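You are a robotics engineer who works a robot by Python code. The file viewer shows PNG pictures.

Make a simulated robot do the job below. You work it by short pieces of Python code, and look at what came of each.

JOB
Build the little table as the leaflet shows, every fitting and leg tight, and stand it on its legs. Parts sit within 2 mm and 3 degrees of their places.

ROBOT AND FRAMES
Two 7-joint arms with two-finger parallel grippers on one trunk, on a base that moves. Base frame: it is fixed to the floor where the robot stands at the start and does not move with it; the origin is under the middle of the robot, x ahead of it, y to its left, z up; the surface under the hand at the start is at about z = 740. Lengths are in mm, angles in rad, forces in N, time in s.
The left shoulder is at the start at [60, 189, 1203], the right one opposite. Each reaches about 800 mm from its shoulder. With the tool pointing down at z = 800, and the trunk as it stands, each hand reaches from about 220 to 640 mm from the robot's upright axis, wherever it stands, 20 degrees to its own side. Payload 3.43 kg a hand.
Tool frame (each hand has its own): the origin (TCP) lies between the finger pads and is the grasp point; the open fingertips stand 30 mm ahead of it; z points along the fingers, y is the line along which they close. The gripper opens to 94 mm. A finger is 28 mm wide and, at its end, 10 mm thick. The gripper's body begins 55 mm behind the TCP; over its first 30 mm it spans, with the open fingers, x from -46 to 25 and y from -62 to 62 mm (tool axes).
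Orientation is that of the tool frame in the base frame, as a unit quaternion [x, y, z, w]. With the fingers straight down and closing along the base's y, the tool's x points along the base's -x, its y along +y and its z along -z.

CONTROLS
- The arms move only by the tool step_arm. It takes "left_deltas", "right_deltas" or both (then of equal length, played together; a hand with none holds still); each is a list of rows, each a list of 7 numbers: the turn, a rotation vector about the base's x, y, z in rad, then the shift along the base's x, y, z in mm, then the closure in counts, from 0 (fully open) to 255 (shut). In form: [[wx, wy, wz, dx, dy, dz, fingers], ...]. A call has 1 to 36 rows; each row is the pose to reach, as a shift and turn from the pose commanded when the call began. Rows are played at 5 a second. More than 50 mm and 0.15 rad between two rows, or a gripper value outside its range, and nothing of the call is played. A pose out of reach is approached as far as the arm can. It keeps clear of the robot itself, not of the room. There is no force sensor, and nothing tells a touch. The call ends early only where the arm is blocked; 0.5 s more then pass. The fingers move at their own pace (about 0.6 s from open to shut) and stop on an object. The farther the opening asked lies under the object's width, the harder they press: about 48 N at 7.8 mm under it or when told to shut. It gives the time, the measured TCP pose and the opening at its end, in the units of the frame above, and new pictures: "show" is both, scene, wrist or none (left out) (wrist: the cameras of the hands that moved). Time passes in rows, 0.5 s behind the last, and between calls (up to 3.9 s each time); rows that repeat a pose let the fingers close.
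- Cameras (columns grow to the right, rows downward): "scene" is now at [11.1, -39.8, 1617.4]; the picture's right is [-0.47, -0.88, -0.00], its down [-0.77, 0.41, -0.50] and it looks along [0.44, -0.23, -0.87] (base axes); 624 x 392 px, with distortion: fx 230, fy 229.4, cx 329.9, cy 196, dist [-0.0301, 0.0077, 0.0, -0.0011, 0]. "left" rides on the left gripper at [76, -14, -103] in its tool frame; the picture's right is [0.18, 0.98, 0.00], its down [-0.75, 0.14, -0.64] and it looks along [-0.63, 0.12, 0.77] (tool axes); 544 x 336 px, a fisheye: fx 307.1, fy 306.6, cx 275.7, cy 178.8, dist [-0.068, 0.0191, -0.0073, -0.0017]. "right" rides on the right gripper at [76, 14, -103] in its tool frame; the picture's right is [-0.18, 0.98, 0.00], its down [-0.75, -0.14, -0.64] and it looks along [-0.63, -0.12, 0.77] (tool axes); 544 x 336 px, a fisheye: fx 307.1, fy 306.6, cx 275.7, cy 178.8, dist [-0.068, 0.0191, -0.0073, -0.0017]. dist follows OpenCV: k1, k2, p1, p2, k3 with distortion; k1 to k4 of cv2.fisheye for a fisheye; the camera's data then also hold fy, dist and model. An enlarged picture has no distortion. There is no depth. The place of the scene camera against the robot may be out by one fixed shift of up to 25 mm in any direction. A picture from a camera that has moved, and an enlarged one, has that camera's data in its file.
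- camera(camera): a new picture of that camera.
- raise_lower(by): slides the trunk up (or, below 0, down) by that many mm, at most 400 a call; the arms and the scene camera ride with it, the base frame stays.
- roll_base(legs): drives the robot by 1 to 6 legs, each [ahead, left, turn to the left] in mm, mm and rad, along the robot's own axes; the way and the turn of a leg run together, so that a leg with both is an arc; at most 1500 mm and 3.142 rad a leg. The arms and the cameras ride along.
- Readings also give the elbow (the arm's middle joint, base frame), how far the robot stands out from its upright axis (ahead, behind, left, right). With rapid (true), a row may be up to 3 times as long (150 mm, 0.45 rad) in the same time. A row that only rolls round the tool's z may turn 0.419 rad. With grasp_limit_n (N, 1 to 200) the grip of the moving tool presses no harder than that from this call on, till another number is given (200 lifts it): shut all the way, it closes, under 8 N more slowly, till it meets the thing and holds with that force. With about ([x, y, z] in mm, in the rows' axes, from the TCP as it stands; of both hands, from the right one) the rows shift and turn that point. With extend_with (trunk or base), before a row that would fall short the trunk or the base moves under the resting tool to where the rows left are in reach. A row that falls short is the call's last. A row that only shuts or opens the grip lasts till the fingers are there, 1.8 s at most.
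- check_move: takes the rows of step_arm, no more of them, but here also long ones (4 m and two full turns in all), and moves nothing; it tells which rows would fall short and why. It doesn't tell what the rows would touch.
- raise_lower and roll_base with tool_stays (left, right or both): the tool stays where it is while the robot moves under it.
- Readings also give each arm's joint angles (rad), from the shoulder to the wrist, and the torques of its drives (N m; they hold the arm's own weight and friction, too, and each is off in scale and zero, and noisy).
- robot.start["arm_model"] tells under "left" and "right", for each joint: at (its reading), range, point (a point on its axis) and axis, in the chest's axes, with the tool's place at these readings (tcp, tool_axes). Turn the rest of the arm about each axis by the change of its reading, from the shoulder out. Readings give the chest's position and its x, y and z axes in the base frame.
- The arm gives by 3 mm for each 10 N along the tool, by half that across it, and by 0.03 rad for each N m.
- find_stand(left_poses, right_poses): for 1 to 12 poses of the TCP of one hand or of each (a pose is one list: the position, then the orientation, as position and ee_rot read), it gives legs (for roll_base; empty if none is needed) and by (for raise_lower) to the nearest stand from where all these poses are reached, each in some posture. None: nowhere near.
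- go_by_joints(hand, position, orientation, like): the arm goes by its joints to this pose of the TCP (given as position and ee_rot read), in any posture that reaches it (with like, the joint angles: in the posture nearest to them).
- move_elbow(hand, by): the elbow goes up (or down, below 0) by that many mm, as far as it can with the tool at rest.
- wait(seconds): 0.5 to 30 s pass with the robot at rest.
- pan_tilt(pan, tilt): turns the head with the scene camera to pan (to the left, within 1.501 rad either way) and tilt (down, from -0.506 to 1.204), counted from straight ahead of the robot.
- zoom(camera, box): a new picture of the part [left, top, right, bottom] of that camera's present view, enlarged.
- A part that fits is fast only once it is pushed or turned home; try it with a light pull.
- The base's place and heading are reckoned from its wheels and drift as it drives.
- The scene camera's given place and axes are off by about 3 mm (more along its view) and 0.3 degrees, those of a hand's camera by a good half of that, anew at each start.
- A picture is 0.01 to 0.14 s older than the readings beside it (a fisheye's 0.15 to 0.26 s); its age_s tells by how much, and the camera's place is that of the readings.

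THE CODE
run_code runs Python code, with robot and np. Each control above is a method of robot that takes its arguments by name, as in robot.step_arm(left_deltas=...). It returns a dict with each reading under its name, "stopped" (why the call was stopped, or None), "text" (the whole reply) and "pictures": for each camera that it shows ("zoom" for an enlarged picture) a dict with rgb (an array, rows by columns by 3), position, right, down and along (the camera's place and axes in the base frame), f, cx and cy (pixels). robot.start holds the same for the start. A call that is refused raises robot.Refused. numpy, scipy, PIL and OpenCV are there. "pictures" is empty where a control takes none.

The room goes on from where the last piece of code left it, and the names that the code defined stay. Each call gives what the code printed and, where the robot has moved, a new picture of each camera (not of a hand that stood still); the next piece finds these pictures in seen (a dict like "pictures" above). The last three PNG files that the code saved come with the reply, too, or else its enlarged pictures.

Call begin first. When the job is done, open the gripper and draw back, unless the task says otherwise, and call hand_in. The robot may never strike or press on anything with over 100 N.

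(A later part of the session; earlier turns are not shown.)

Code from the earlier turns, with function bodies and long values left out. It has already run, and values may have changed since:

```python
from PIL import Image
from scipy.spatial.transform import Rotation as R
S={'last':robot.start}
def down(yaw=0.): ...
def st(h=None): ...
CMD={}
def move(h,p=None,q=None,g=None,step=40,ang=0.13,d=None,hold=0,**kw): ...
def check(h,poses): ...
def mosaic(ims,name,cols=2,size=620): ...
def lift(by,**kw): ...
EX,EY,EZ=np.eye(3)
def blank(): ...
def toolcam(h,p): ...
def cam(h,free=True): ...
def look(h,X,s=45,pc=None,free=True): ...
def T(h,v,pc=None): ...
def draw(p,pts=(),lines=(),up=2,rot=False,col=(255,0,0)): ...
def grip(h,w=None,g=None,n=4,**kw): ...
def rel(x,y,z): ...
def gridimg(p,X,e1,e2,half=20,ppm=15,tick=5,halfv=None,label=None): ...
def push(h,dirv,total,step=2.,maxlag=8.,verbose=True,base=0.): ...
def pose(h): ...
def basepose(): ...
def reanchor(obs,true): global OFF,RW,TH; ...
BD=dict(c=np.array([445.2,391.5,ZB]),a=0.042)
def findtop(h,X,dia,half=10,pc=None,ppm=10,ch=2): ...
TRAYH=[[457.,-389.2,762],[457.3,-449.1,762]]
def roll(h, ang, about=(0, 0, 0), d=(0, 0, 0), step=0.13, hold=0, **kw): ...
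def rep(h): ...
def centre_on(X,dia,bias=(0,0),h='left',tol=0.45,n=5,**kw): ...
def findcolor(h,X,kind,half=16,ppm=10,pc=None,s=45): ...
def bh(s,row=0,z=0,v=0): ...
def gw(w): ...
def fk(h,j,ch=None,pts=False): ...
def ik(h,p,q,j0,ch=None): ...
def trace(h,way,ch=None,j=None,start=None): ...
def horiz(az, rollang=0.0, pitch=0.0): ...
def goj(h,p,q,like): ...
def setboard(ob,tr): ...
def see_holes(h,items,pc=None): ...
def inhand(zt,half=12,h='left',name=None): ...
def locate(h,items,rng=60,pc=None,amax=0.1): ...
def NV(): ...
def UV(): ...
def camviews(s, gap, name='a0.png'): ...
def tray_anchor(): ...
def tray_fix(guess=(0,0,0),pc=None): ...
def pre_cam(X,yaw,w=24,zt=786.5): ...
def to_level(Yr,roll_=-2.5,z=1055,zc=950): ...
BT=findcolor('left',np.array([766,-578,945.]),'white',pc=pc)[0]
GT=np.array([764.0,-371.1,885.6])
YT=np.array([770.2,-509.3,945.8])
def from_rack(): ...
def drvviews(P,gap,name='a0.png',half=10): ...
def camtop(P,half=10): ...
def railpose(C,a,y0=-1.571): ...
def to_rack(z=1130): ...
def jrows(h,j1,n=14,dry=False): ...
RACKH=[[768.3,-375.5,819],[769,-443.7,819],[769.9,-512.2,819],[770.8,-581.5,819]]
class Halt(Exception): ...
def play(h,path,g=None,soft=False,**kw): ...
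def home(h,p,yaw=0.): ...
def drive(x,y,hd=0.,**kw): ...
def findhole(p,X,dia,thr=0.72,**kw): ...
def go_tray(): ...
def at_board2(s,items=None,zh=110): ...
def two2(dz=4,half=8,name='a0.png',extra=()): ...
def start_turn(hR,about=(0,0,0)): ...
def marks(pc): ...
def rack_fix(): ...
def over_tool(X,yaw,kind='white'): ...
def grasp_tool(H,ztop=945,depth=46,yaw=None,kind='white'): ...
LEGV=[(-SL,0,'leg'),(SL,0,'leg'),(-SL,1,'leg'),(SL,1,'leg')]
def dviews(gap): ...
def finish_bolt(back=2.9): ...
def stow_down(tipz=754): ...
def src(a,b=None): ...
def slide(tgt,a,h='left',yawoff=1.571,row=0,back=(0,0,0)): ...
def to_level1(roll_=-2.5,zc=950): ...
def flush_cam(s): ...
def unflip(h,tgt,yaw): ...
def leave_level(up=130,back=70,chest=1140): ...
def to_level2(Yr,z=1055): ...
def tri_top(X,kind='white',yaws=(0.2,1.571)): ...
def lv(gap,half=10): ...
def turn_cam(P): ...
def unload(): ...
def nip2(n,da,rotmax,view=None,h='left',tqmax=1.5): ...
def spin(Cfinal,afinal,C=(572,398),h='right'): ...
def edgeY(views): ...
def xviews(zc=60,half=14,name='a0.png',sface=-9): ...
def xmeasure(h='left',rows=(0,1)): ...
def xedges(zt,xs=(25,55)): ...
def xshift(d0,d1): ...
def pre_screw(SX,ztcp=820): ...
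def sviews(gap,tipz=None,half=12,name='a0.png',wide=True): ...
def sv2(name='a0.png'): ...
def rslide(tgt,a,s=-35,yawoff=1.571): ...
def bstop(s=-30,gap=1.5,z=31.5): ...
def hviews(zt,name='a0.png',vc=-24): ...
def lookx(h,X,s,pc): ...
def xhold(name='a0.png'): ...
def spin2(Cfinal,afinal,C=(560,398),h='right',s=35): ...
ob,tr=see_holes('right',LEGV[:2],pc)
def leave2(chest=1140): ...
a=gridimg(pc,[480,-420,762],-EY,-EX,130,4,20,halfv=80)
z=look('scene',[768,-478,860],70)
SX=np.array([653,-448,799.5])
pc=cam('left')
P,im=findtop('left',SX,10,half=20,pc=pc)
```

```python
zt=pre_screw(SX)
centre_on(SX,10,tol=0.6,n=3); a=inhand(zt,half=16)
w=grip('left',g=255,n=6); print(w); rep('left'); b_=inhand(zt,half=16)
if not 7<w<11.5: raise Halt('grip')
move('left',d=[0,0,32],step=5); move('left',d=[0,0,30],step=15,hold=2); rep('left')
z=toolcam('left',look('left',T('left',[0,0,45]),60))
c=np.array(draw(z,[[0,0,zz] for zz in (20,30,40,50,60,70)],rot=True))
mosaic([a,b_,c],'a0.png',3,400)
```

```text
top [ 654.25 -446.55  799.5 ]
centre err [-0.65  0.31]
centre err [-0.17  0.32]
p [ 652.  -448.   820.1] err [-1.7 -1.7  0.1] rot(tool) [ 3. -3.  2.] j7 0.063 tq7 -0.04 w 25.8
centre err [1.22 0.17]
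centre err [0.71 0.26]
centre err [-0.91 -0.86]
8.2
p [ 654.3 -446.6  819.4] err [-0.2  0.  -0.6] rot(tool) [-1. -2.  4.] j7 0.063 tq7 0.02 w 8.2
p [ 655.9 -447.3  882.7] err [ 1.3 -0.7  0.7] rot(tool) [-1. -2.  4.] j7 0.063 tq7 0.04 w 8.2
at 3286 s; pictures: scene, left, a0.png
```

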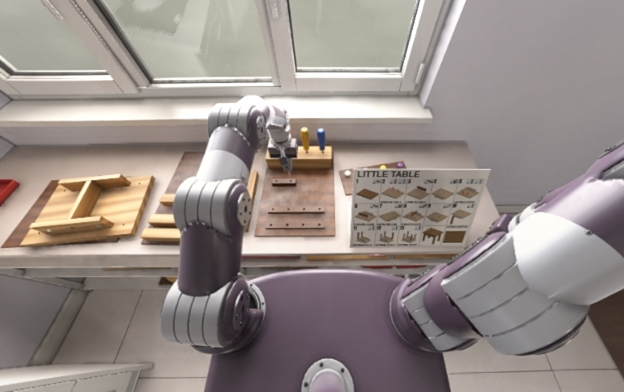

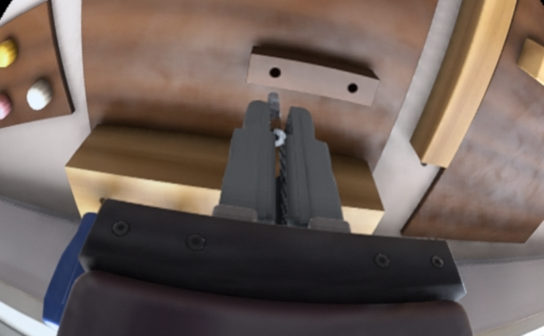

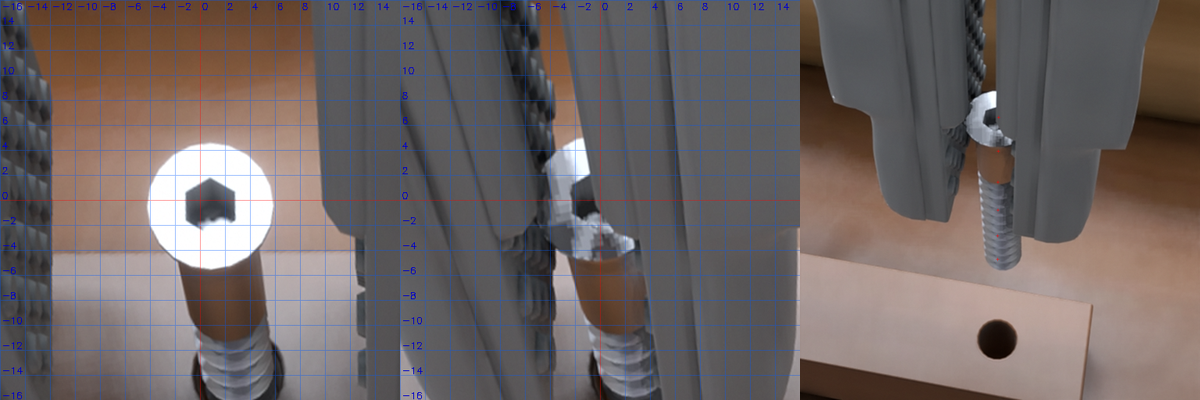

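```python
move('left',[520,-440,950],down(0)); move('left',rel(400,200,950),down(-0.6))
pc=to_level1(); ob,tr=locate('right',LEGV[:3],rng=60,amax=0.1,pc=pc); print(np.round(np.array(ob)-np.array(tr),1)); st()
Image.fromarray(gridimg(pc,bh(0,0.5),-UV(),-NV(),240,2.3,20,halfv=180)).save('a0.png')
```

```text
flip to [  9. 230. 960.] [-0.38  0.31  0.81  2.06  0.   -1.11 -1.54] 0.0
every row is in reach
[-0.684, 0.724, 0.949, 1.484, -0.552, -1.587, -2.51]
coarse 105 -0.052 [12.5 -9.   0. ] 3 fine
[[ 10.2  -7.3   0. ]
 [ 19.8  -6.4   0. ]
 [ 10.6 -13.3   0. ]]
left p [261.7 208.3 939. ] x [-0.176, 0.572, 0.801] z [0.956, 0.294, 0.001] grip 8.2 j [-0.686, 0.721, 0.951, 1.487, -0.55, -1.588, -2.512]
right p [461.1 264.1 961.5] x [-0.995, -0.103, 0.003] z [-0.003, -0.005, -1.0] grip 93.6 j [0.508, 0.412, 0.499, 1.557, -0.002, 0.677, 0.925]
base [60.659, -137.607, 1.536] chest z 1141.6 out [479.0, 256.0, 280.0, 439.0] t 3307.9 stopped None
at 3308 s; pictures: scene, right, left, n.png, a0.png
```

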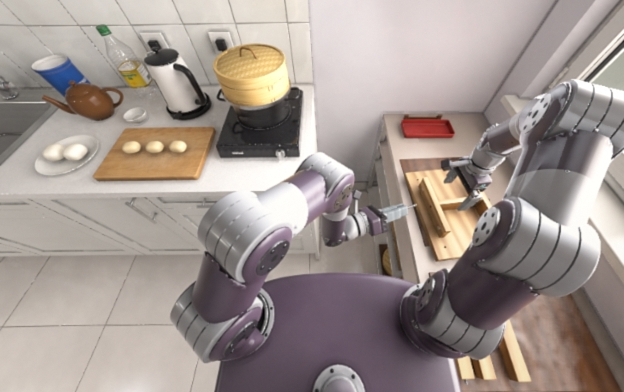

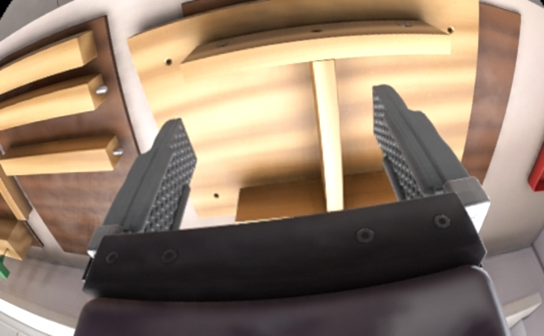

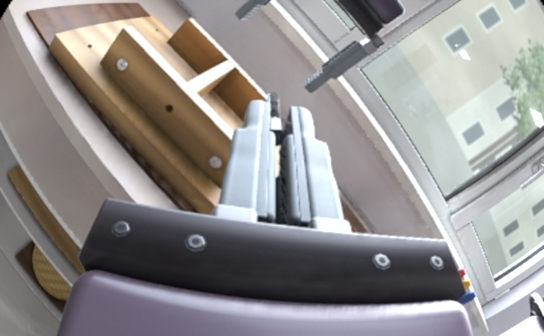

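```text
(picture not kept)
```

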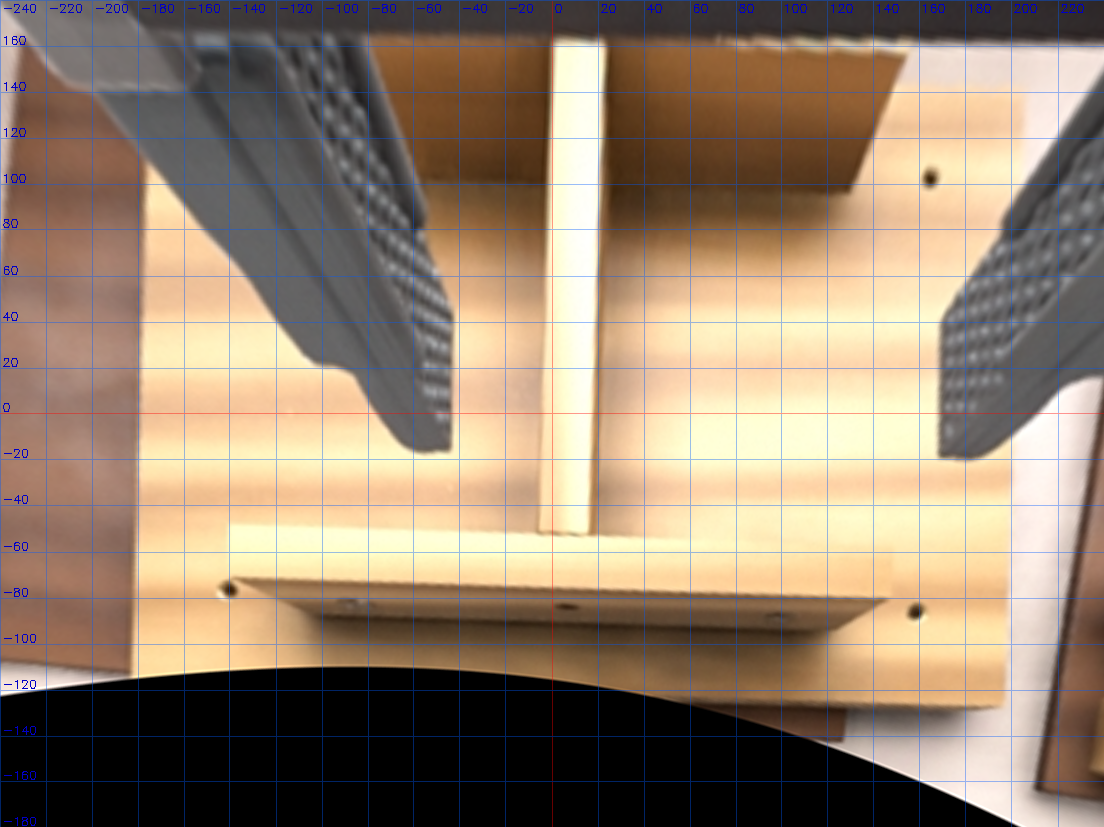

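```python
reanchor(ob,tr)
to_level2(-80); st()
SH=bh(0,v=-9,z=30); qC=horiz(BD['a'],3.1416)
move('right',bh(-14,v=0,z=115),down(BD['a']),g=255,hold=2)
way=[(SH-NV()*105+[0,-5,35],horiz(BD['a']+0.05,-2.9)),(SH-NV()*(70.5+11)+[0,0,1],qC)]
t_=check('left',way); print(t_); trace('left',way)
if 'every row' in t_:
    for p,q in way: move('left',p,q,hold=3)
    rep('left'); sviews(11)
```

```text
reanchor: angle 0.0322 shift [-13.5   9. ] res 0.13 base [  60.04 -143.23    1.57]
[[-0.6 -0.5  0. ]
 [-1.3  0.1  0. ]]
reanchor: angle -0.0033 shift [1.  0.2] res 0.27 base [109.65 -79.77   1.57]
left p [297.2 273.4 892. ] x [-0.193, 0.565, 0.802] z [0.947, 0.322, 0.0] grip 8.2 j [-0.681, 0.578, 0.948, 1.588, -0.555, -1.55, -2.487]
right p [453.5 273.7 921.7] x [-0.995, -0.097, -0.002] z [0.002, 0.001, -1.0] grip 93.6 j [0.478, 0.096, 0.543, 1.847, -0.002, 0.653, 0.991]
base [109.653, -79.766, 1.567] chest z 1056.3 out [418.0, 259.0, 280.0, 392.0] t 3315.4 stopped None
every row is in reach
[325. 289. 836.] [-0.64  0.86  0.88  1.27 -0.77 -1.48 -2.81] err 0.0 wrist [123. 255. 836.] elbow [  81.  199. 1100.]
[348. 296. 802.] [-0.66  1.04  0.82  1.09 -0.8  -1.43 -3.  ] err 0.0 wrist [145. 273. 802.] elbow [  90.  203. 1060.]
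p [350.7 296.5 801.9] err [ 2.4  0.2 -0.3] rot(tool) [5. 0. 4.] j7 -2.997 tq7 -0.03 w 8.2
at 3320 s; pictures: scene, right, left, a0.png
```

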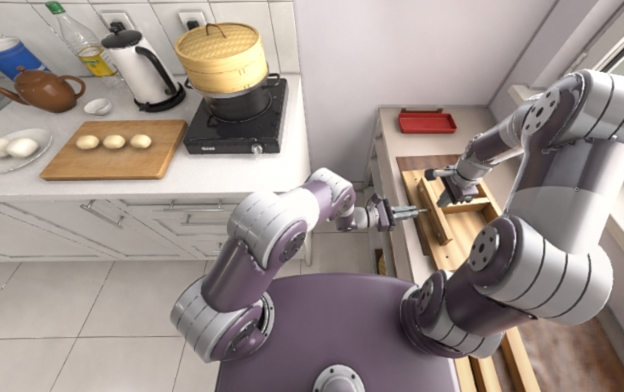

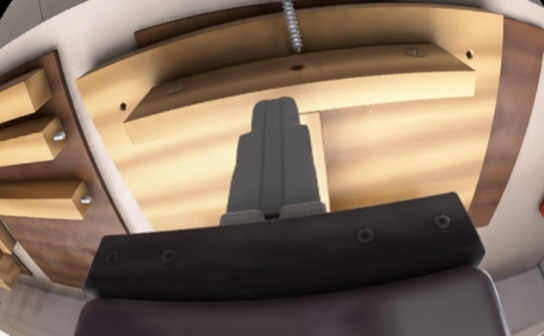

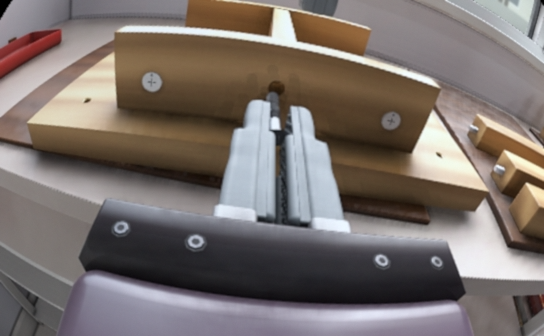

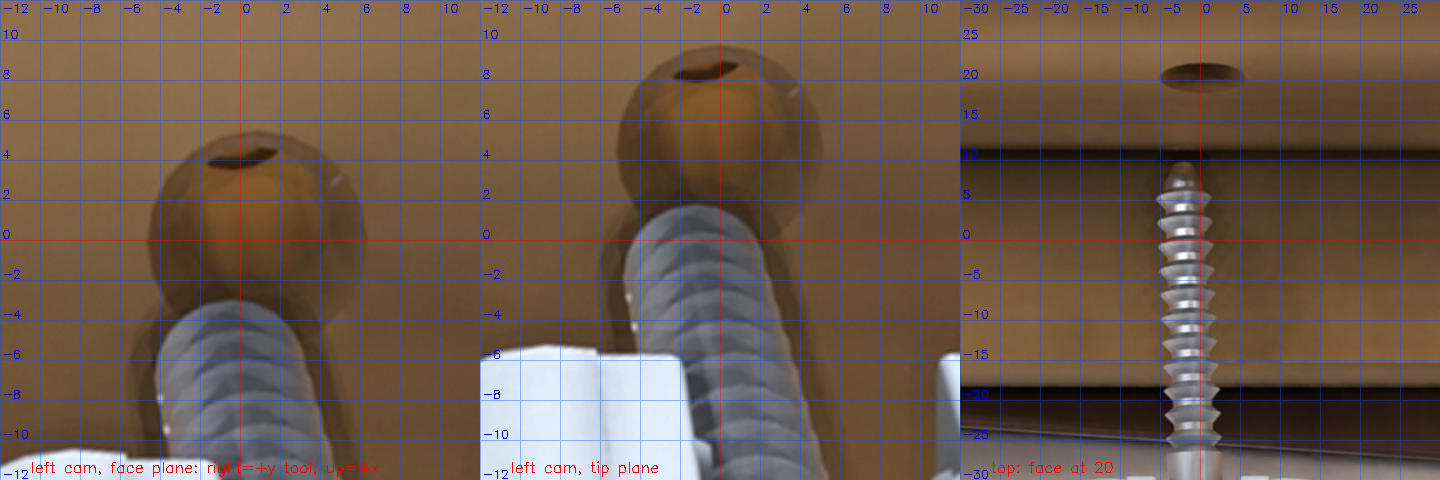

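```python
p,q=CMD['left']; c=p+q.apply([0,0,20.5]); q1=R.from_euler('z',-0.038)*q*R.from_euler('z',-0.1)
move('left',c-q1.apply([0,0,20.5])+NV()*7-UV()*0.5,q1,step=4,hold=3); rep('left')
sviews(3.5,wide=False);
```

```text
p [355.7 297.9 800.4] err [ 0.5  0.6 -1.8] rot(tool) [-2.  1. -0.] j7 -2.866 tq7 0.0 w 8.2
at 3321 s; pictures: scene, left, a0.png
```

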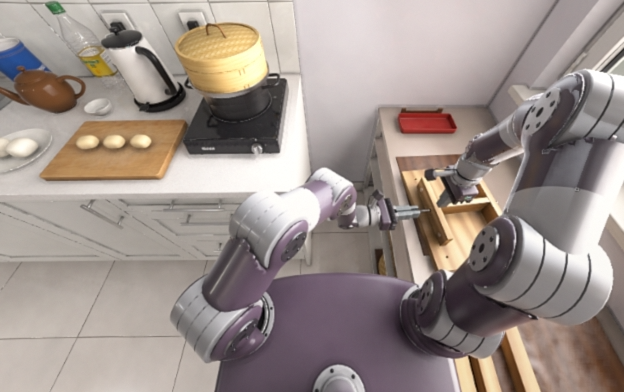

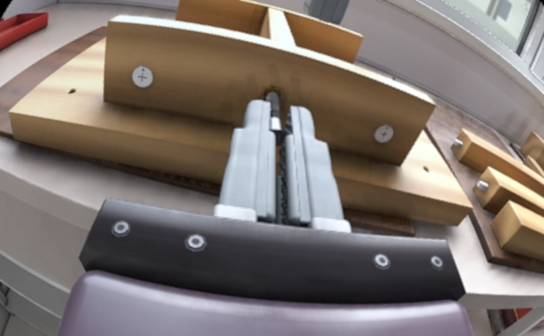

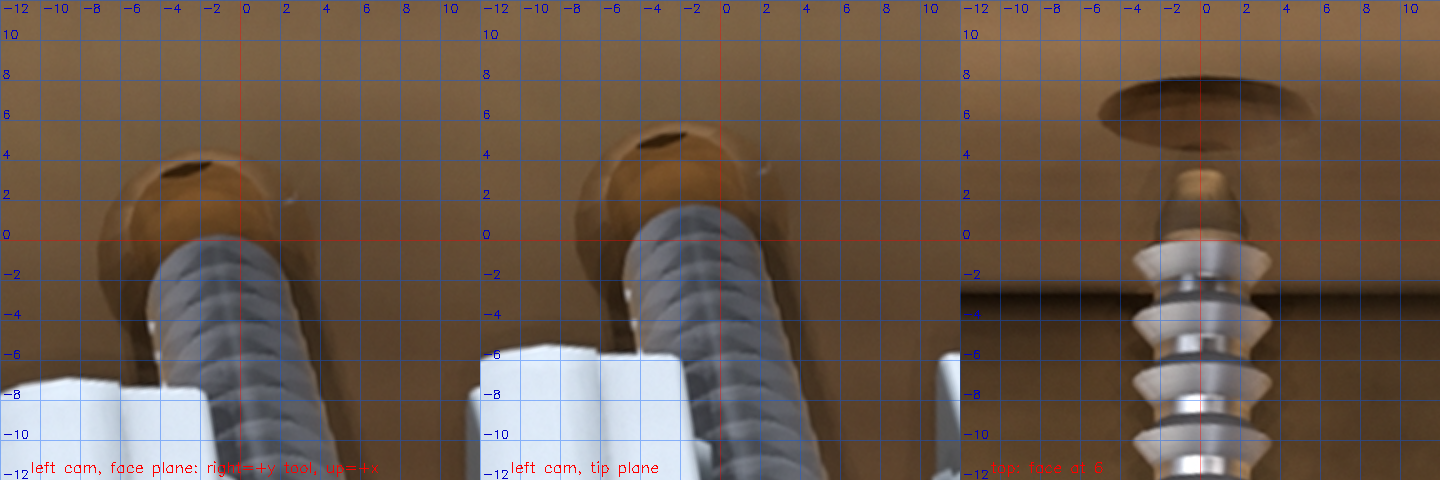

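```python
move('left',d=-EZ*0.5)
l=push('left',NV(),32,step=2.5,maxlag=1.6)
sv2('a1.png')
XG=bh(0,v=33,z=48)
move('right',XG+[0,0,70],down(BD['a']),g=gw(42),hold=1); move('right',XG,step=12,hold=3); rep('right'); xhold();
```

```text
cmd [357.7 297.6 801.7] lag -0.7 err [ 0.6  0.8 -0.1] rot [-1.  0.  4.] tq [-0.67, -12.21, -8.35, -2.38] 8.2
cmd [360.1 297.9 801.7] lag -1.1 err [ 1.2 -1.1 -0.9] rot [-1.  0.  1.] tq [-0.25, -12.14, -8.93, -2.54] 8.2
cmd [362.5 298.2 801.7] lag 0.2 err [-0.2  0.2 -0.9] rot [-1.  0.  1.] tq [-0.56, -12.33, -8.71, -2.27] 8.2
cmd [365.  298.5 801.7] lag -0.9 err [ 0.9 -0.1 -1.1] rot [-1.  0.  1.] tq [-0.93, -12.21, -9.12, -2.89] 8.2
cmd [367.4 298.8 801.7] lag -0.3 err [0.3 0.5 0.5] rot [-1.  0.  1.] tq [-0.19, -12.52, -9.43, -3.07] 8.2
cmd [369.9 299.1 801.7] lag -0.3 err [ 0.2  0.3 -1.2] rot [-2. -0.  3.] tq [0.42, -12.21, -9.83, -3.03] 8.2
cmd [372.3 299.3 801.7] lag -1.1 err [1.1 0.6 0.4] rot [-2. -0.  3.] tq [-0.79, -11.83, -8.95, -2.67] 8.2
cmd [374.8 299.6 801.7] lag 0.0 err [ 0.1 -0.9 -0.1] rot [-3. -1.  2.] tq [0.25, -12.3, -9.05, -3.18] 8.2
cmd [377.2 299.9 801.7] lag 0.9 err [-1.   0.6 -0.5] rot [-1. -2. -3.] tq [0.49, -12.83, -9.16, -2.94] 8.2
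cmd [379.7 300.2 801.7] lag -0.2 err [0.1 0.2 0.4] rot [-1.  0.  1.] tq [-1.06, -12.78, -9.59, -2.9] 8.2
cmd [382.1 300.5 801.7] lag 2.5 err [-2.7  1.1 -0.2] rot [-0. -1. -2.] tq [-1.05, -12.53, -10.2, -3.41] 8.2
p [469.9 311.1 819.7] err [-1.1  0.6  0.5] rot(tool) [-3.  3.  2.] j7 0.967 tq7 -0.02 w 41.6
at 3329 s; pictures: scene, right, left, a1.png, a0.png
```

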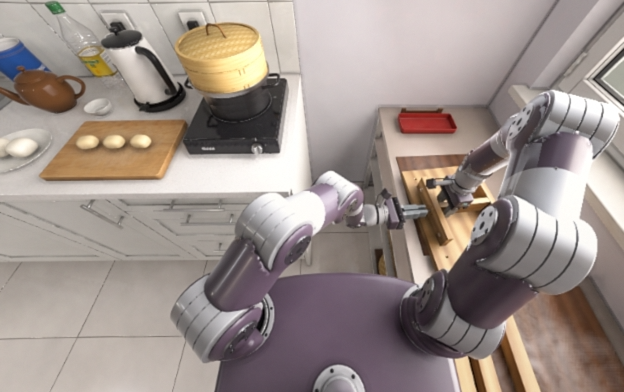

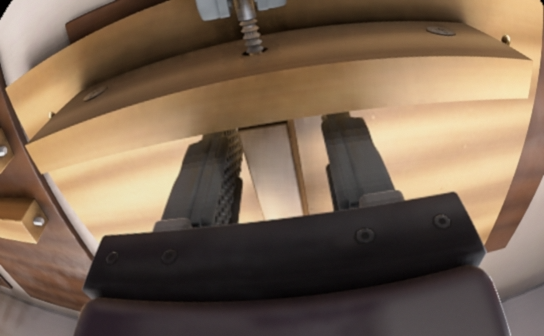

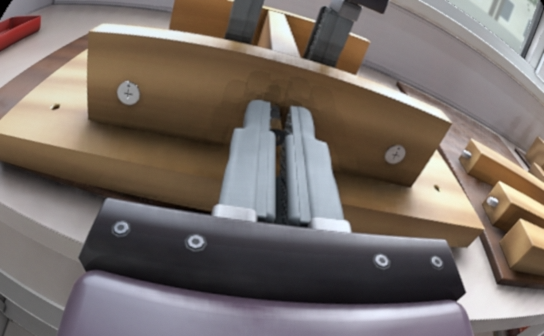

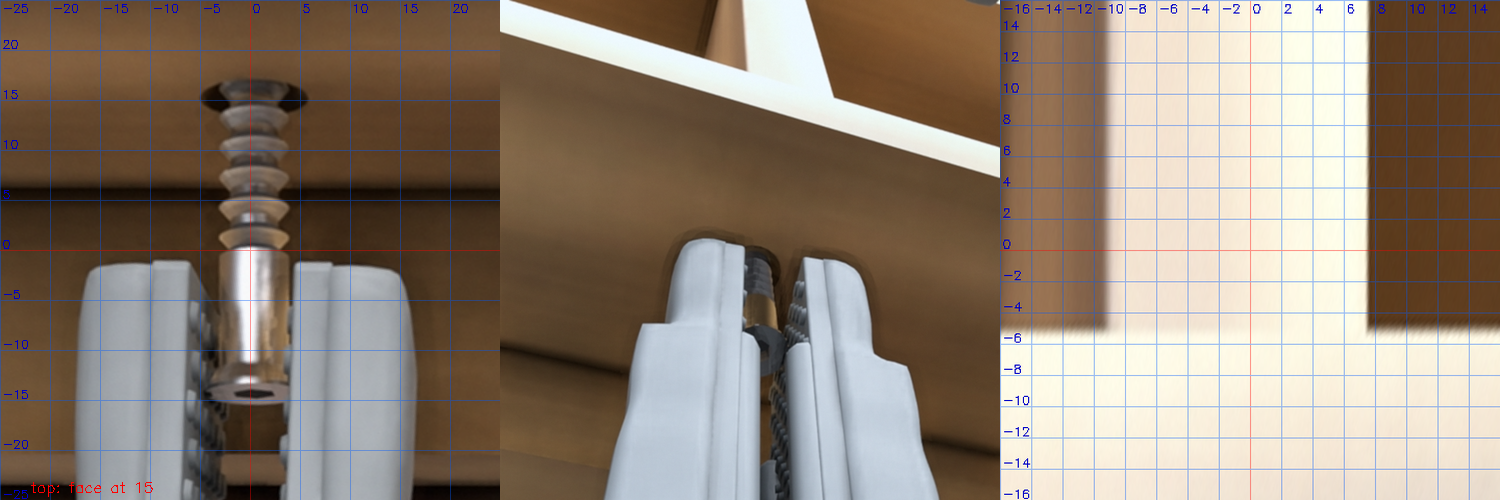

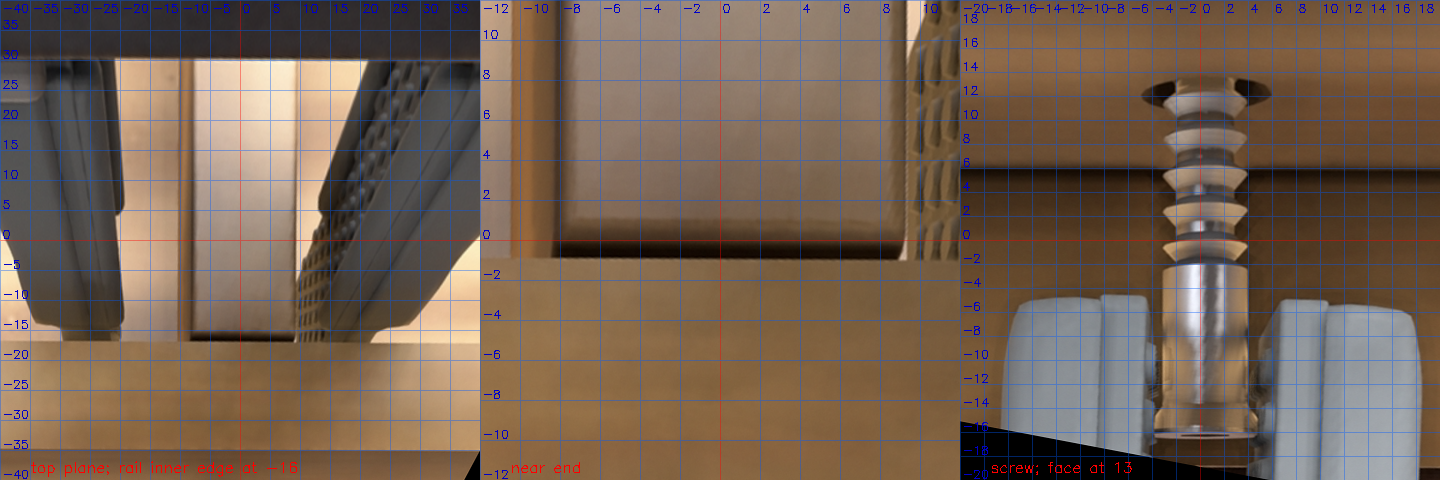

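```python
move('right',d=-UV()*0.9,hold=1); print(grip('right',g=255,n=6)); rep('right')
move('left',d=-NV()*2.5); grip('left',26,n=4)
move('left',SH-NV()*(29.2+21.5)+EZ*(-0.8),horiz(BD['a'],-3.05),step=4,hold=3); ims=hviews(20.5,None)
roll('left',-3.0,step=0.2,hold=4); ims+=hviews(20.5,None); rep('left')
mosaic(ims+xhold(None)[1:],'a0.png',3,420)
```

```text
21.7
p [469.7 310.3 819.7] err [-1.4  0.7  0.5] rot(tool) [-2.  2.  2.] j7 0.965 tq7 -0.1 w 21.7
p [378.5 300.3 800.1] err [-0.4  0.4 -0.3] rot(tool) [ 0.  4. -1.] j7 0.091 tq7 -0.04 w 26.2
at 3338 s; pictures: scene, right, left, a0.png
```

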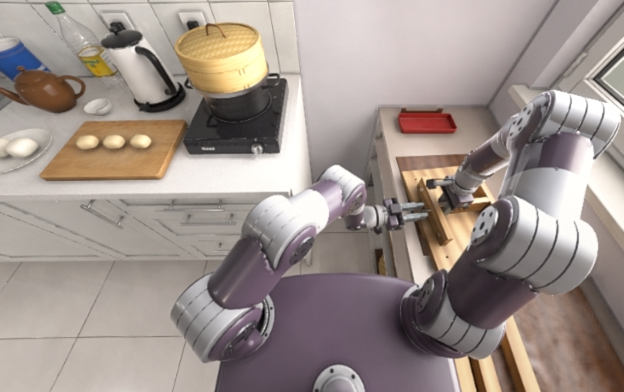

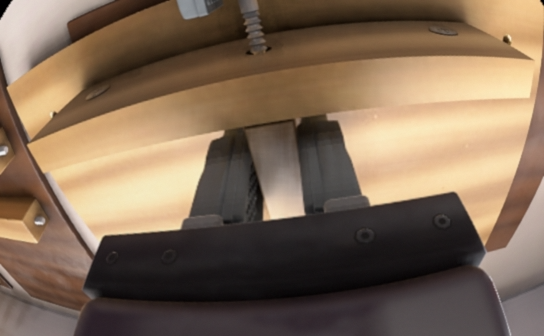

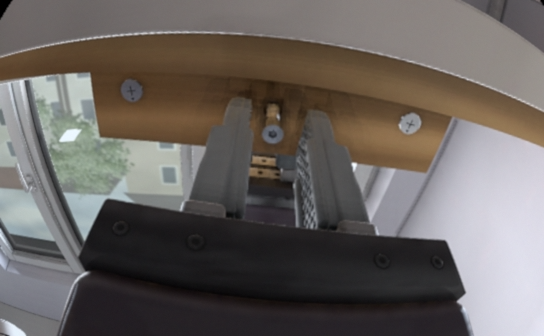

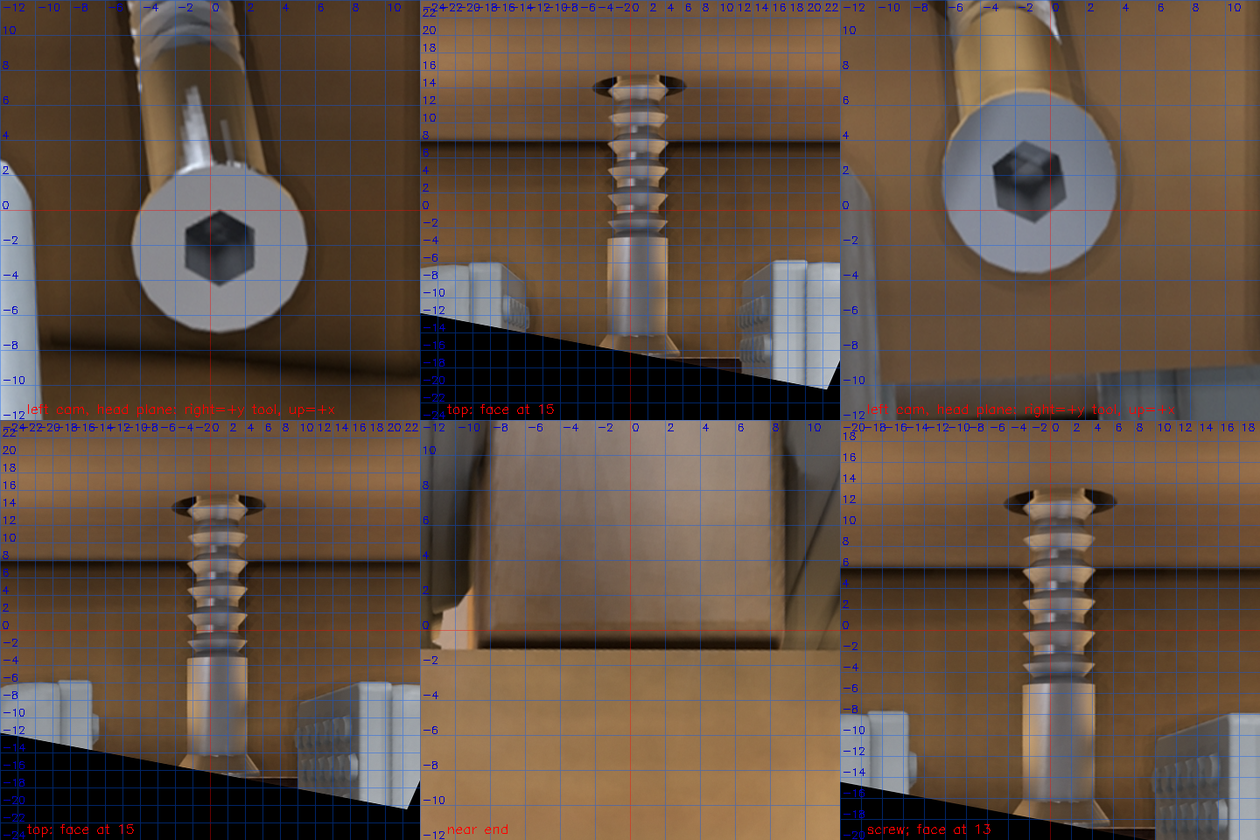

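```python
move('left',d=-UV()*0.6,hold=1); print(grip('left',g=255,n=6)); rep('left')
move('left',d=EZ*2.6,hold=1)
l=push('left',NV(),9,step=1.5,maxlag=2.4); ims=hviews(19,None)
for i in range(2):
    r=roll('left',1.5,about=(1.9,0,0),d=NV()*0.4,step=0.2,hold=3); rep('left'); ims+=hviews(19,None)
lag=(CMD['left'][0]-pose('left')[0])@NV()
move('left',d=-NV()*(lag+2.5),hold=2); rep('left'); ims+=hviews(19,None)
mosaic(ims,'a0.png',4,360)
```

```text
8.5
p [380.6 299.7 799.9] err [ 1.7  0.5 -0.5] rot(tool) [-1.  5. -0.] j7 0.089 tq7 -0.01 w 8.5
cmd [380.4 299.4 803. ] lag 2.3 err [-2.3 -0.7  0.6] rot [-4.  9. -3.] tq [-1.68, -13.72, -10.19, -2.98] 8.5
cmd [381.9 299.6 803. ] lag 1.6 err [-1.6 -0.3 -0. ] rot [-2.  5.  3.] tq [-1.5, -13.61, -10.07, -3.08] 8.5
cmd [383.4 299.7 803. ] lag 1.7 err [-1.6 -1.3 -0.7] rot [-1.  5. -1.] tq [-1.02, -13.06, -10.87, -3.43] 8.5
cmd [384.9 299.9 803. ] lag 3.0 err [-2.8 -1.4 -1. ] rot [-4.  4. -1.] tq [-2.94, -13.26, -11.41, -3.77] 8.5
p [383.9 298.6 801.4] err [-1.6  0.4  0.3] rot(tool) [ 3.  5. -6.] j7 -1.393 tq7 -0.2 w 8.5
p [383.5 298.8 799.7] err [-2.2 -1.1  0.5] rot(tool) [-0. -0. -4.] j7 -2.854 tq7 -0.17 w 8.4
p [382.9 298.9 801.4] err [ 1.9 -0.5  2.2] rot(tool) [ 1. -1. -3.] j7 -2.859 tq7 -0.16 w 8.4
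at 3347 s; pictures: scene, left, a0.png
```

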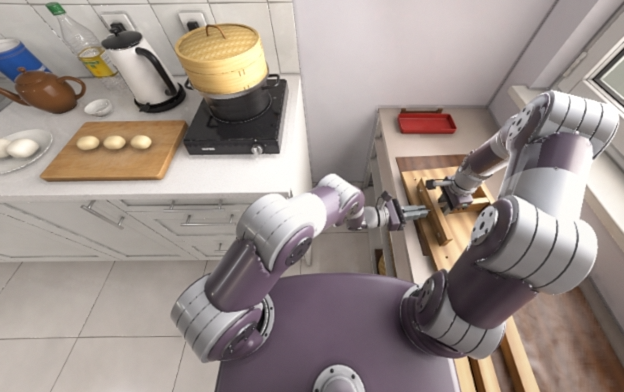

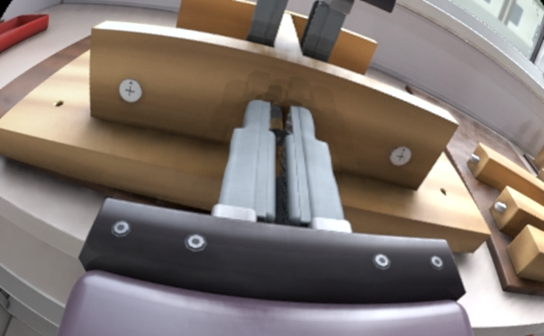

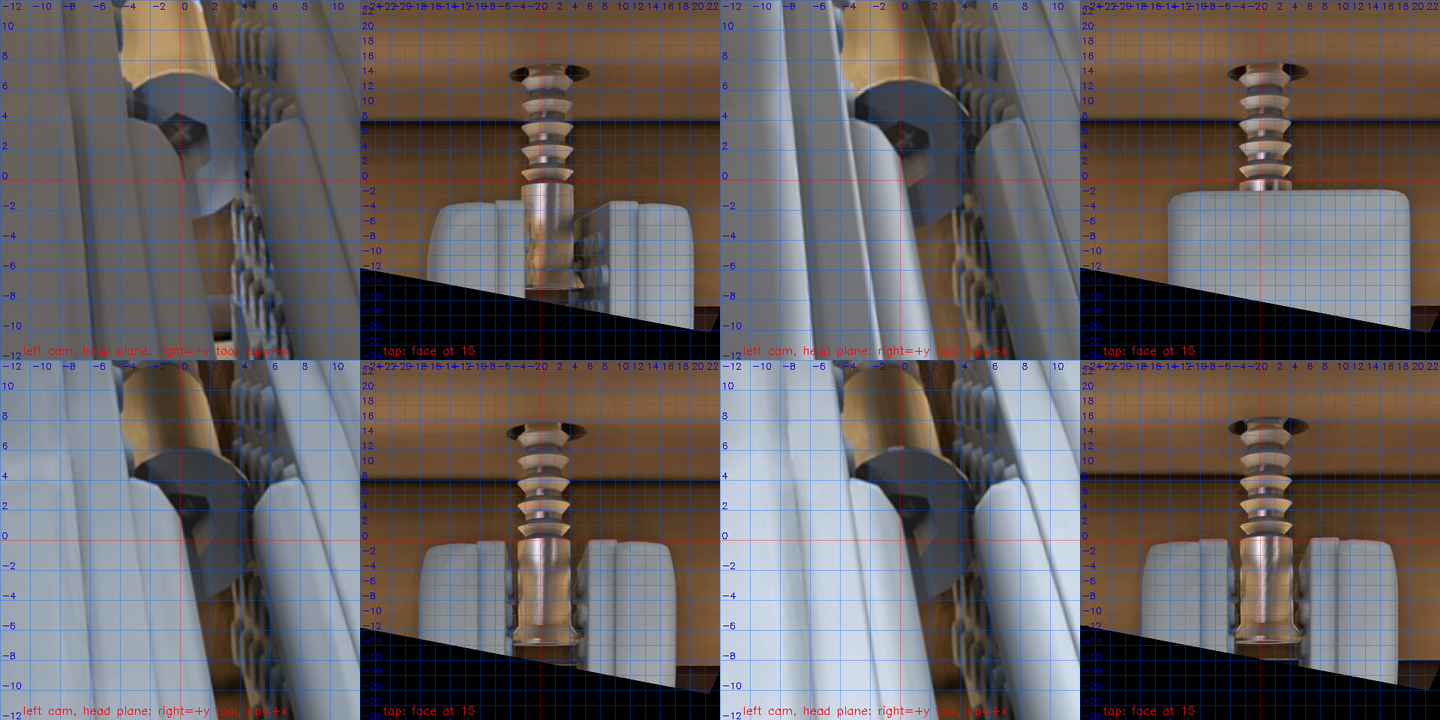

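```python
move('left',d=NV()*2.3); grip('left',26,n=4); move('left',d=-NV()*35,step=10,hold=2); i1=xhold(None)
move('left',[262,228,915],horiz(0.3,-2.5))
grip('right',42); move('right',d=[0,0,80],step=20)
rslide([532,308],0.13)
move('right',bh(-25,v=-10,z=170),down(0.1),g=0,hold=2)
pc=cam('right'); ob,tr=see_holes('right',LEGV[:2],pc); print(np.round(np.array(ob)-np.array(tr),1))
if len(ob)>=2: setboard(ob,tr)
leave2(chest=1235); st(); mosaic(i1,'a0.png',3,400)
```

```text
width 21.9
p [442.9 272.1 826.2] err [0.7 0.1 1. ] rot(tool) [-2.  3.  0.] j7 -0.578 tq7 -0.03 w 21.9
p [533.7 272.3 825.6] err [-2.9 -1.   0.4] rot(tool) [ -6.   6. -12.] j7 -0.815 tq7 0.2 w 21.9
[[ 1.5  0.1  0. ]
 [-2.4 -1.3  0. ]]
board [528.7 306.5 771.2] 0.1435 res 0.47
left [0.04, 0.339, 0.387, 1.934, 0.0, 0.483, -0.042]
left p [ 412.2 -140.1 1051.8] x [-0.999, -0.041, 0.004] z [-0.004, 0.001, -1.0] grip 26.8 j [0.04, 0.374, 0.321, 1.977, 0.0, 0.471, -0.042]
right p [ 238.6 -769.3 1092.8] x [-0.728, 0.685, 0.001] z [0.002, 0.004, -1.0] grip 0.1 j [1.03, -0.098, 0.642, 2.046, 0.005, 0.552, -0.236]
base [22.831, -362.409, 0.048] chest z 1234.8 out [446.0, 261.0, 262.0, 473.0] t 3388.2 stopped None
at 3388 s; pictures: scene, right, left, a0.png
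```

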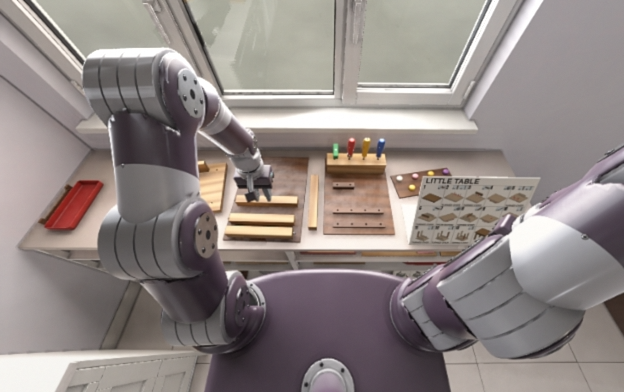

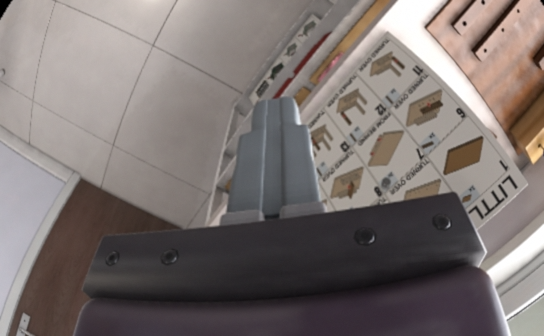

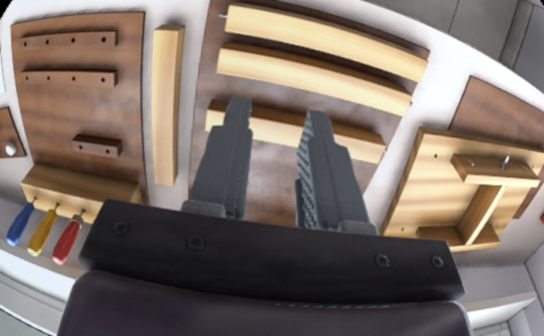

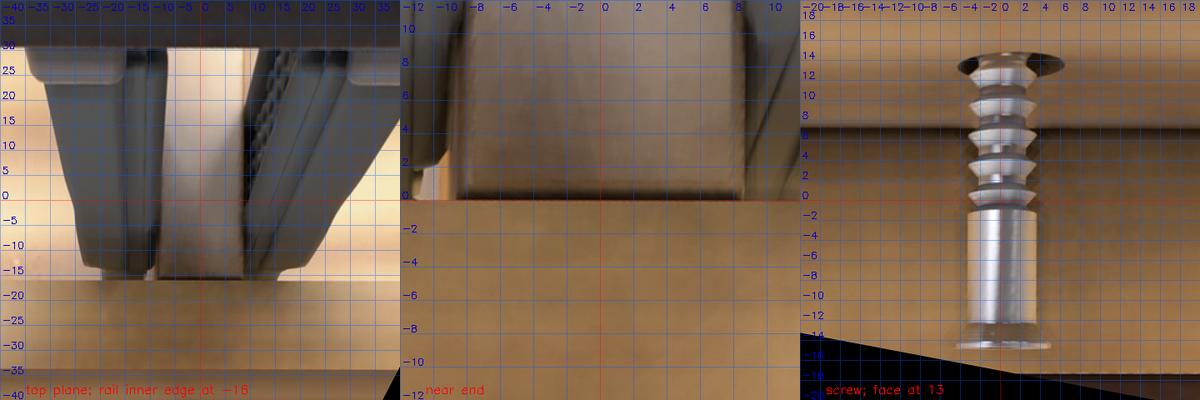

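```python
move('left',rel(400,200,1100),down(0))
to_rack(1130)
move('left',[715,-445,1085],down(0),g=0,hold=3); st()
pc=cam('left'); print(marks(pc)); Image.fromarray(gridimg(pc,[768,-470,920],-EY,-EX,170,3,20,halfv=90)).save('a0.png')
```

```text
left p [ 715.1 -444.6 1084.1] x [-1.0, 0.004, 0.001] z [-0.001, 0.002, -1.0] grip 93.8 j [1.555, 0.532, 0.225, 1.637, -0.003, 0.749, 0.012]
right p [-314.1 -580.  1094.9] x [0.714, 0.7, -0.002] z [0.001, -0.004, -1.0] grip 0.1 j [1.03, -0.098, 0.642, 2.046, 0.003, 0.552, -0.234]
base [100.776, -378.453, -1.565] chest z 1234.0 out [261.0, 257.0, 659.0, 472.0] t 3402.9 stopped None
{'y': [array([ 773.86, -465.39,  945.8 ])], 'g': [array([ 760.5 , -332.89,  885.6 ])]}
at 3403 s; pictures: scene, right, left, a0.png
```

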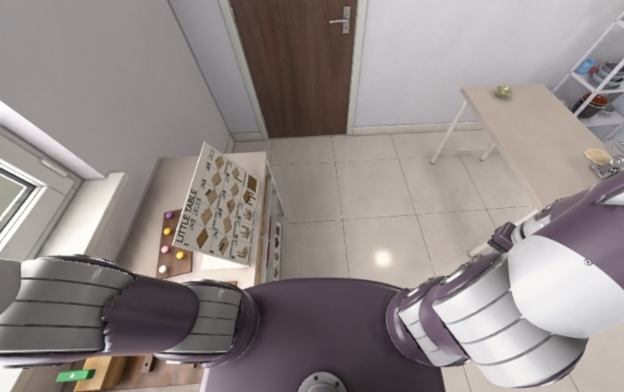

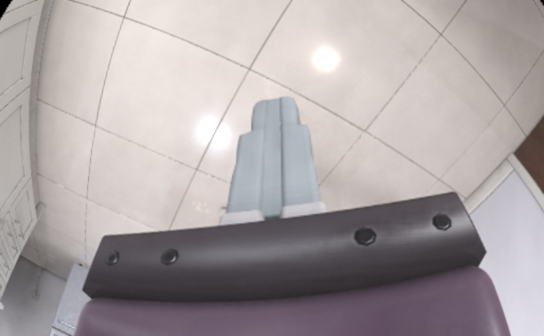

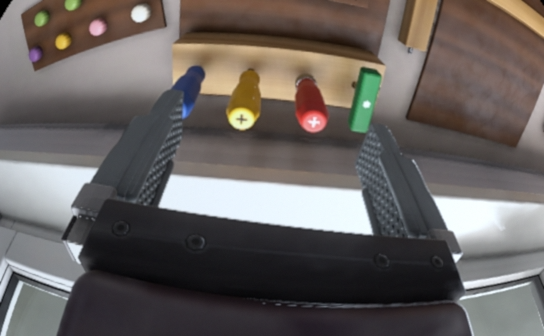

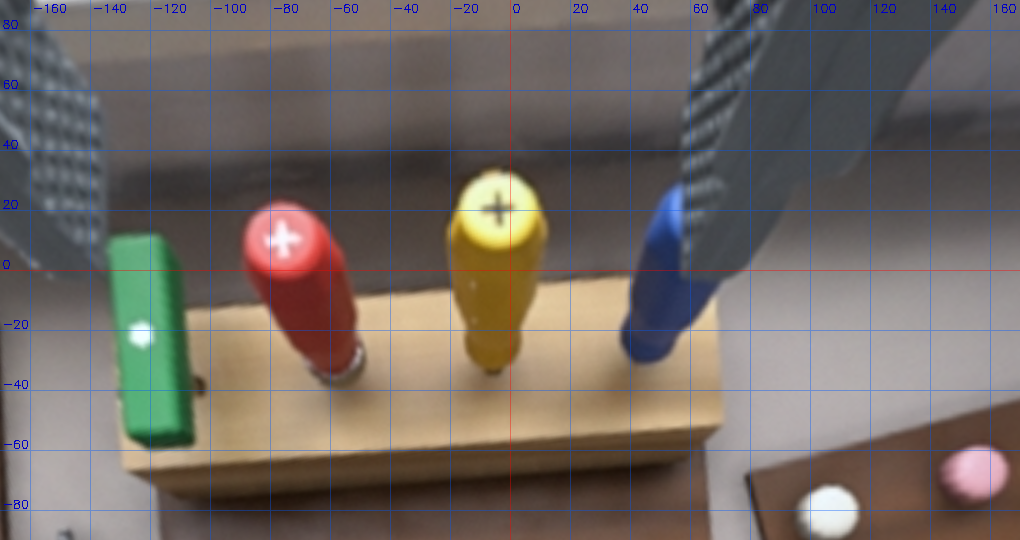

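```python
move('left',[725,-400,1085],down(0),hold=4)
rack_fix(); st('left')
pc=cam('left')
print(findcolor('left',GT,'white',pc=pc),findcolor('left',YT,'cross',pc=pc),findcolor('left',np.array([768.1,-447,945.]),'white',pc=pc))
z=look('left',[765,-373,850],70,pc); a=np.array(draw(z,[RACKH[0],GT],rot=True))
b_=gridimg(look('left',GT,110,pc),GT,-EY,-EX,50,6,10)
mosaic([a,b_],'a0.png',2,600)
```

```text
reanchor: angle -0.0564 shift [ -2.5 -42. ] res 2.35 base [ 100.45 -382.79   -1.62]
left p [ 722.9 -439.3 1083. ] x [-0.998, 0.061, 0.001] z [-0.0, 0.002, -1.0] grip 93.8 j [1.66, 0.567, 0.213, 1.587, -0.003, 0.777, -0.093]
(array([ 764.09, -373.46,  885.6 ]), np.float64(0.32489325240148004)) (array([ 770.12, -506.95,  945.8 ]), np.float64(0.020190015168982136)) (array([ 764.84, -441.29,  945.  ]), np.float64(0.025575942995946867))
at 3404 s; pictures: scene, left, a0.png
```

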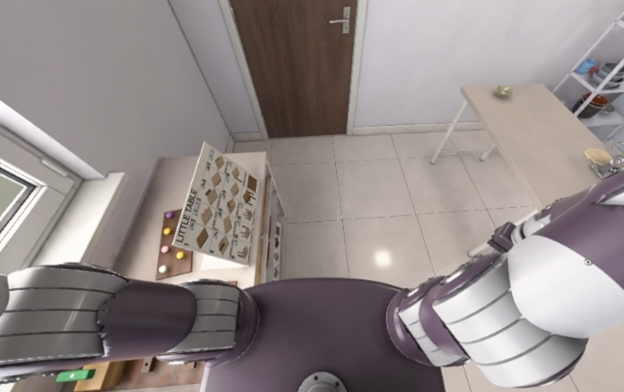

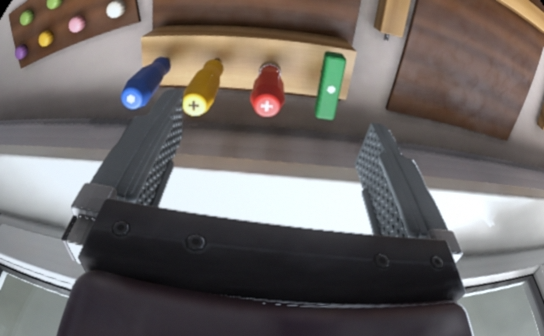

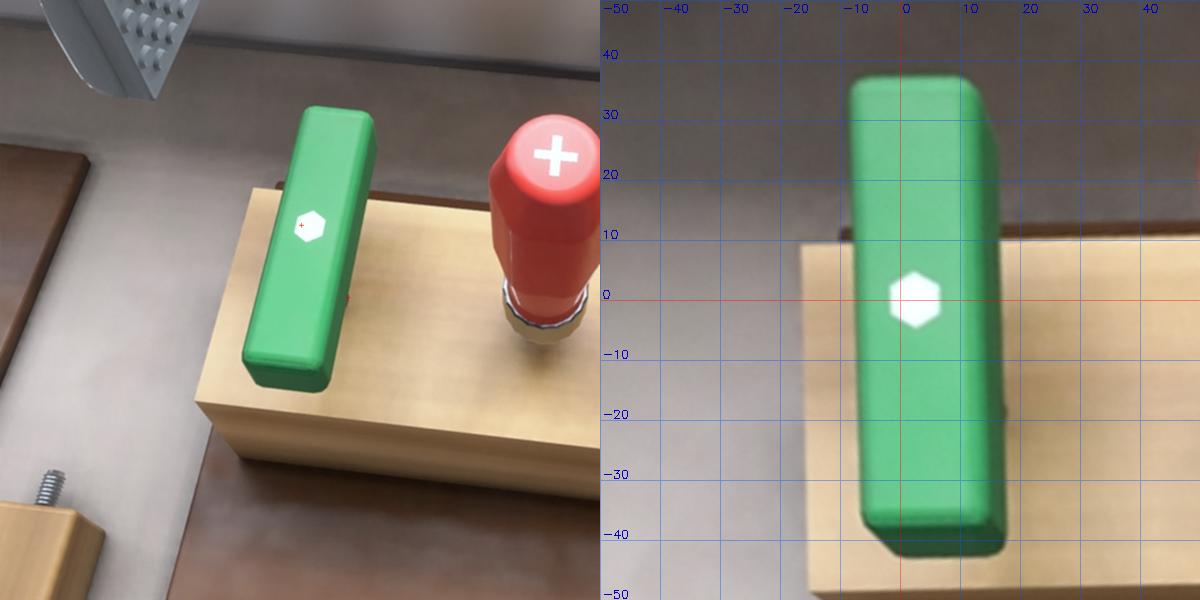

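```python
move('left',[745,-573,1060],down(0),hold=1); move('left',[765,-573,1040],down(1.571),g=gw(50),hold=3)
pc=cam('left'); P_,a_=findcolor('left',BT,'white',pc=pc); print(P_)
a=gridimg(look('left',P_,60,pc),P_,-EY,-EX,22,13,5)
b_=np.array(draw(look('left',P_-[0,0,60],110,pc),[P_,RACKH[3]],rot=True))
mosaic([a,b_],'a0.png',2,572); st('left')
```

```text
[ 763.99 -568.07  945.  ]
left p [ 765.9 -573.4 1039.5] x [0.001, -1.0, -0.002] z [0.001, 0.002, -1.0] grip 50.0 j [1.382, 0.813, 0.187, 1.306, -0.003, 0.836, 1.817]
at 3409 s; pictures: scene, left, a0.png
```

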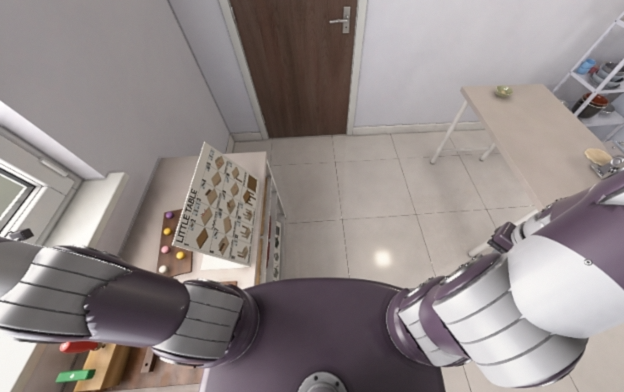

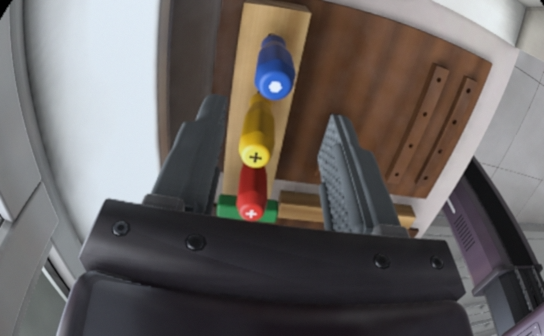

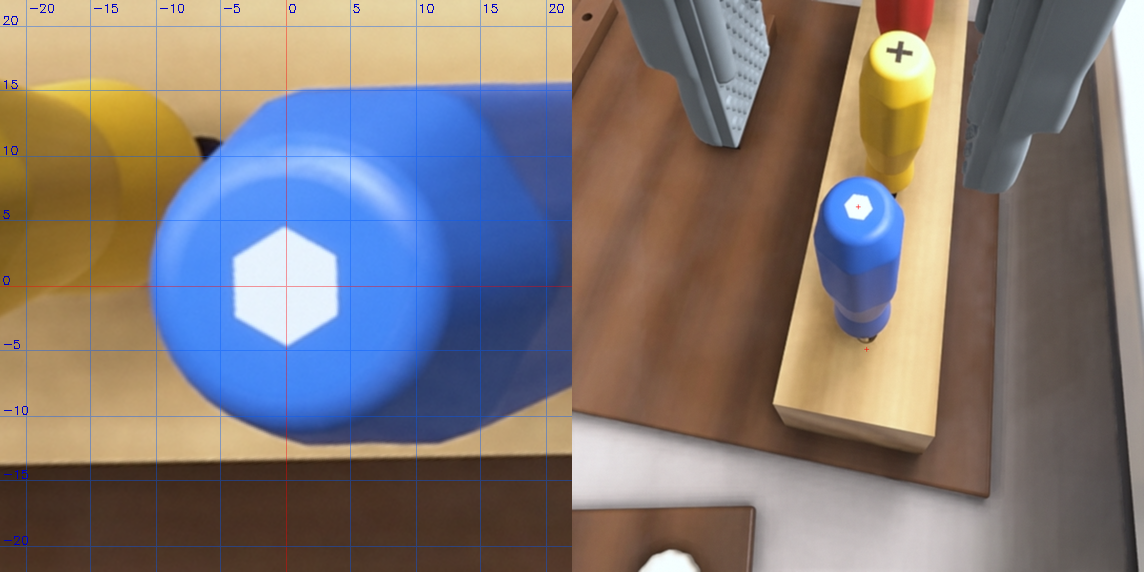

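```python
move('left',[735,-562,1040],down(0),g=gw(70),hold=3)
pc=cam('left'); P2,a_=findcolor('left',P_,'white',pc=pc); print(P2)
H=np.array([768.7,-575.8,819.])
a=gridimg(look('left',H,45,pc),H,-EY,-EX,14,20,2)
b_=np.array(draw(look('left',P_-[0,0,70],100,pc),[P2,H],rot=True))
mosaic([a,b_],'a0.png',2,560)
```

```text
[ 764.96 -568.41  945.  ]
at 3412 s; pictures: scene, left, a0.png
```

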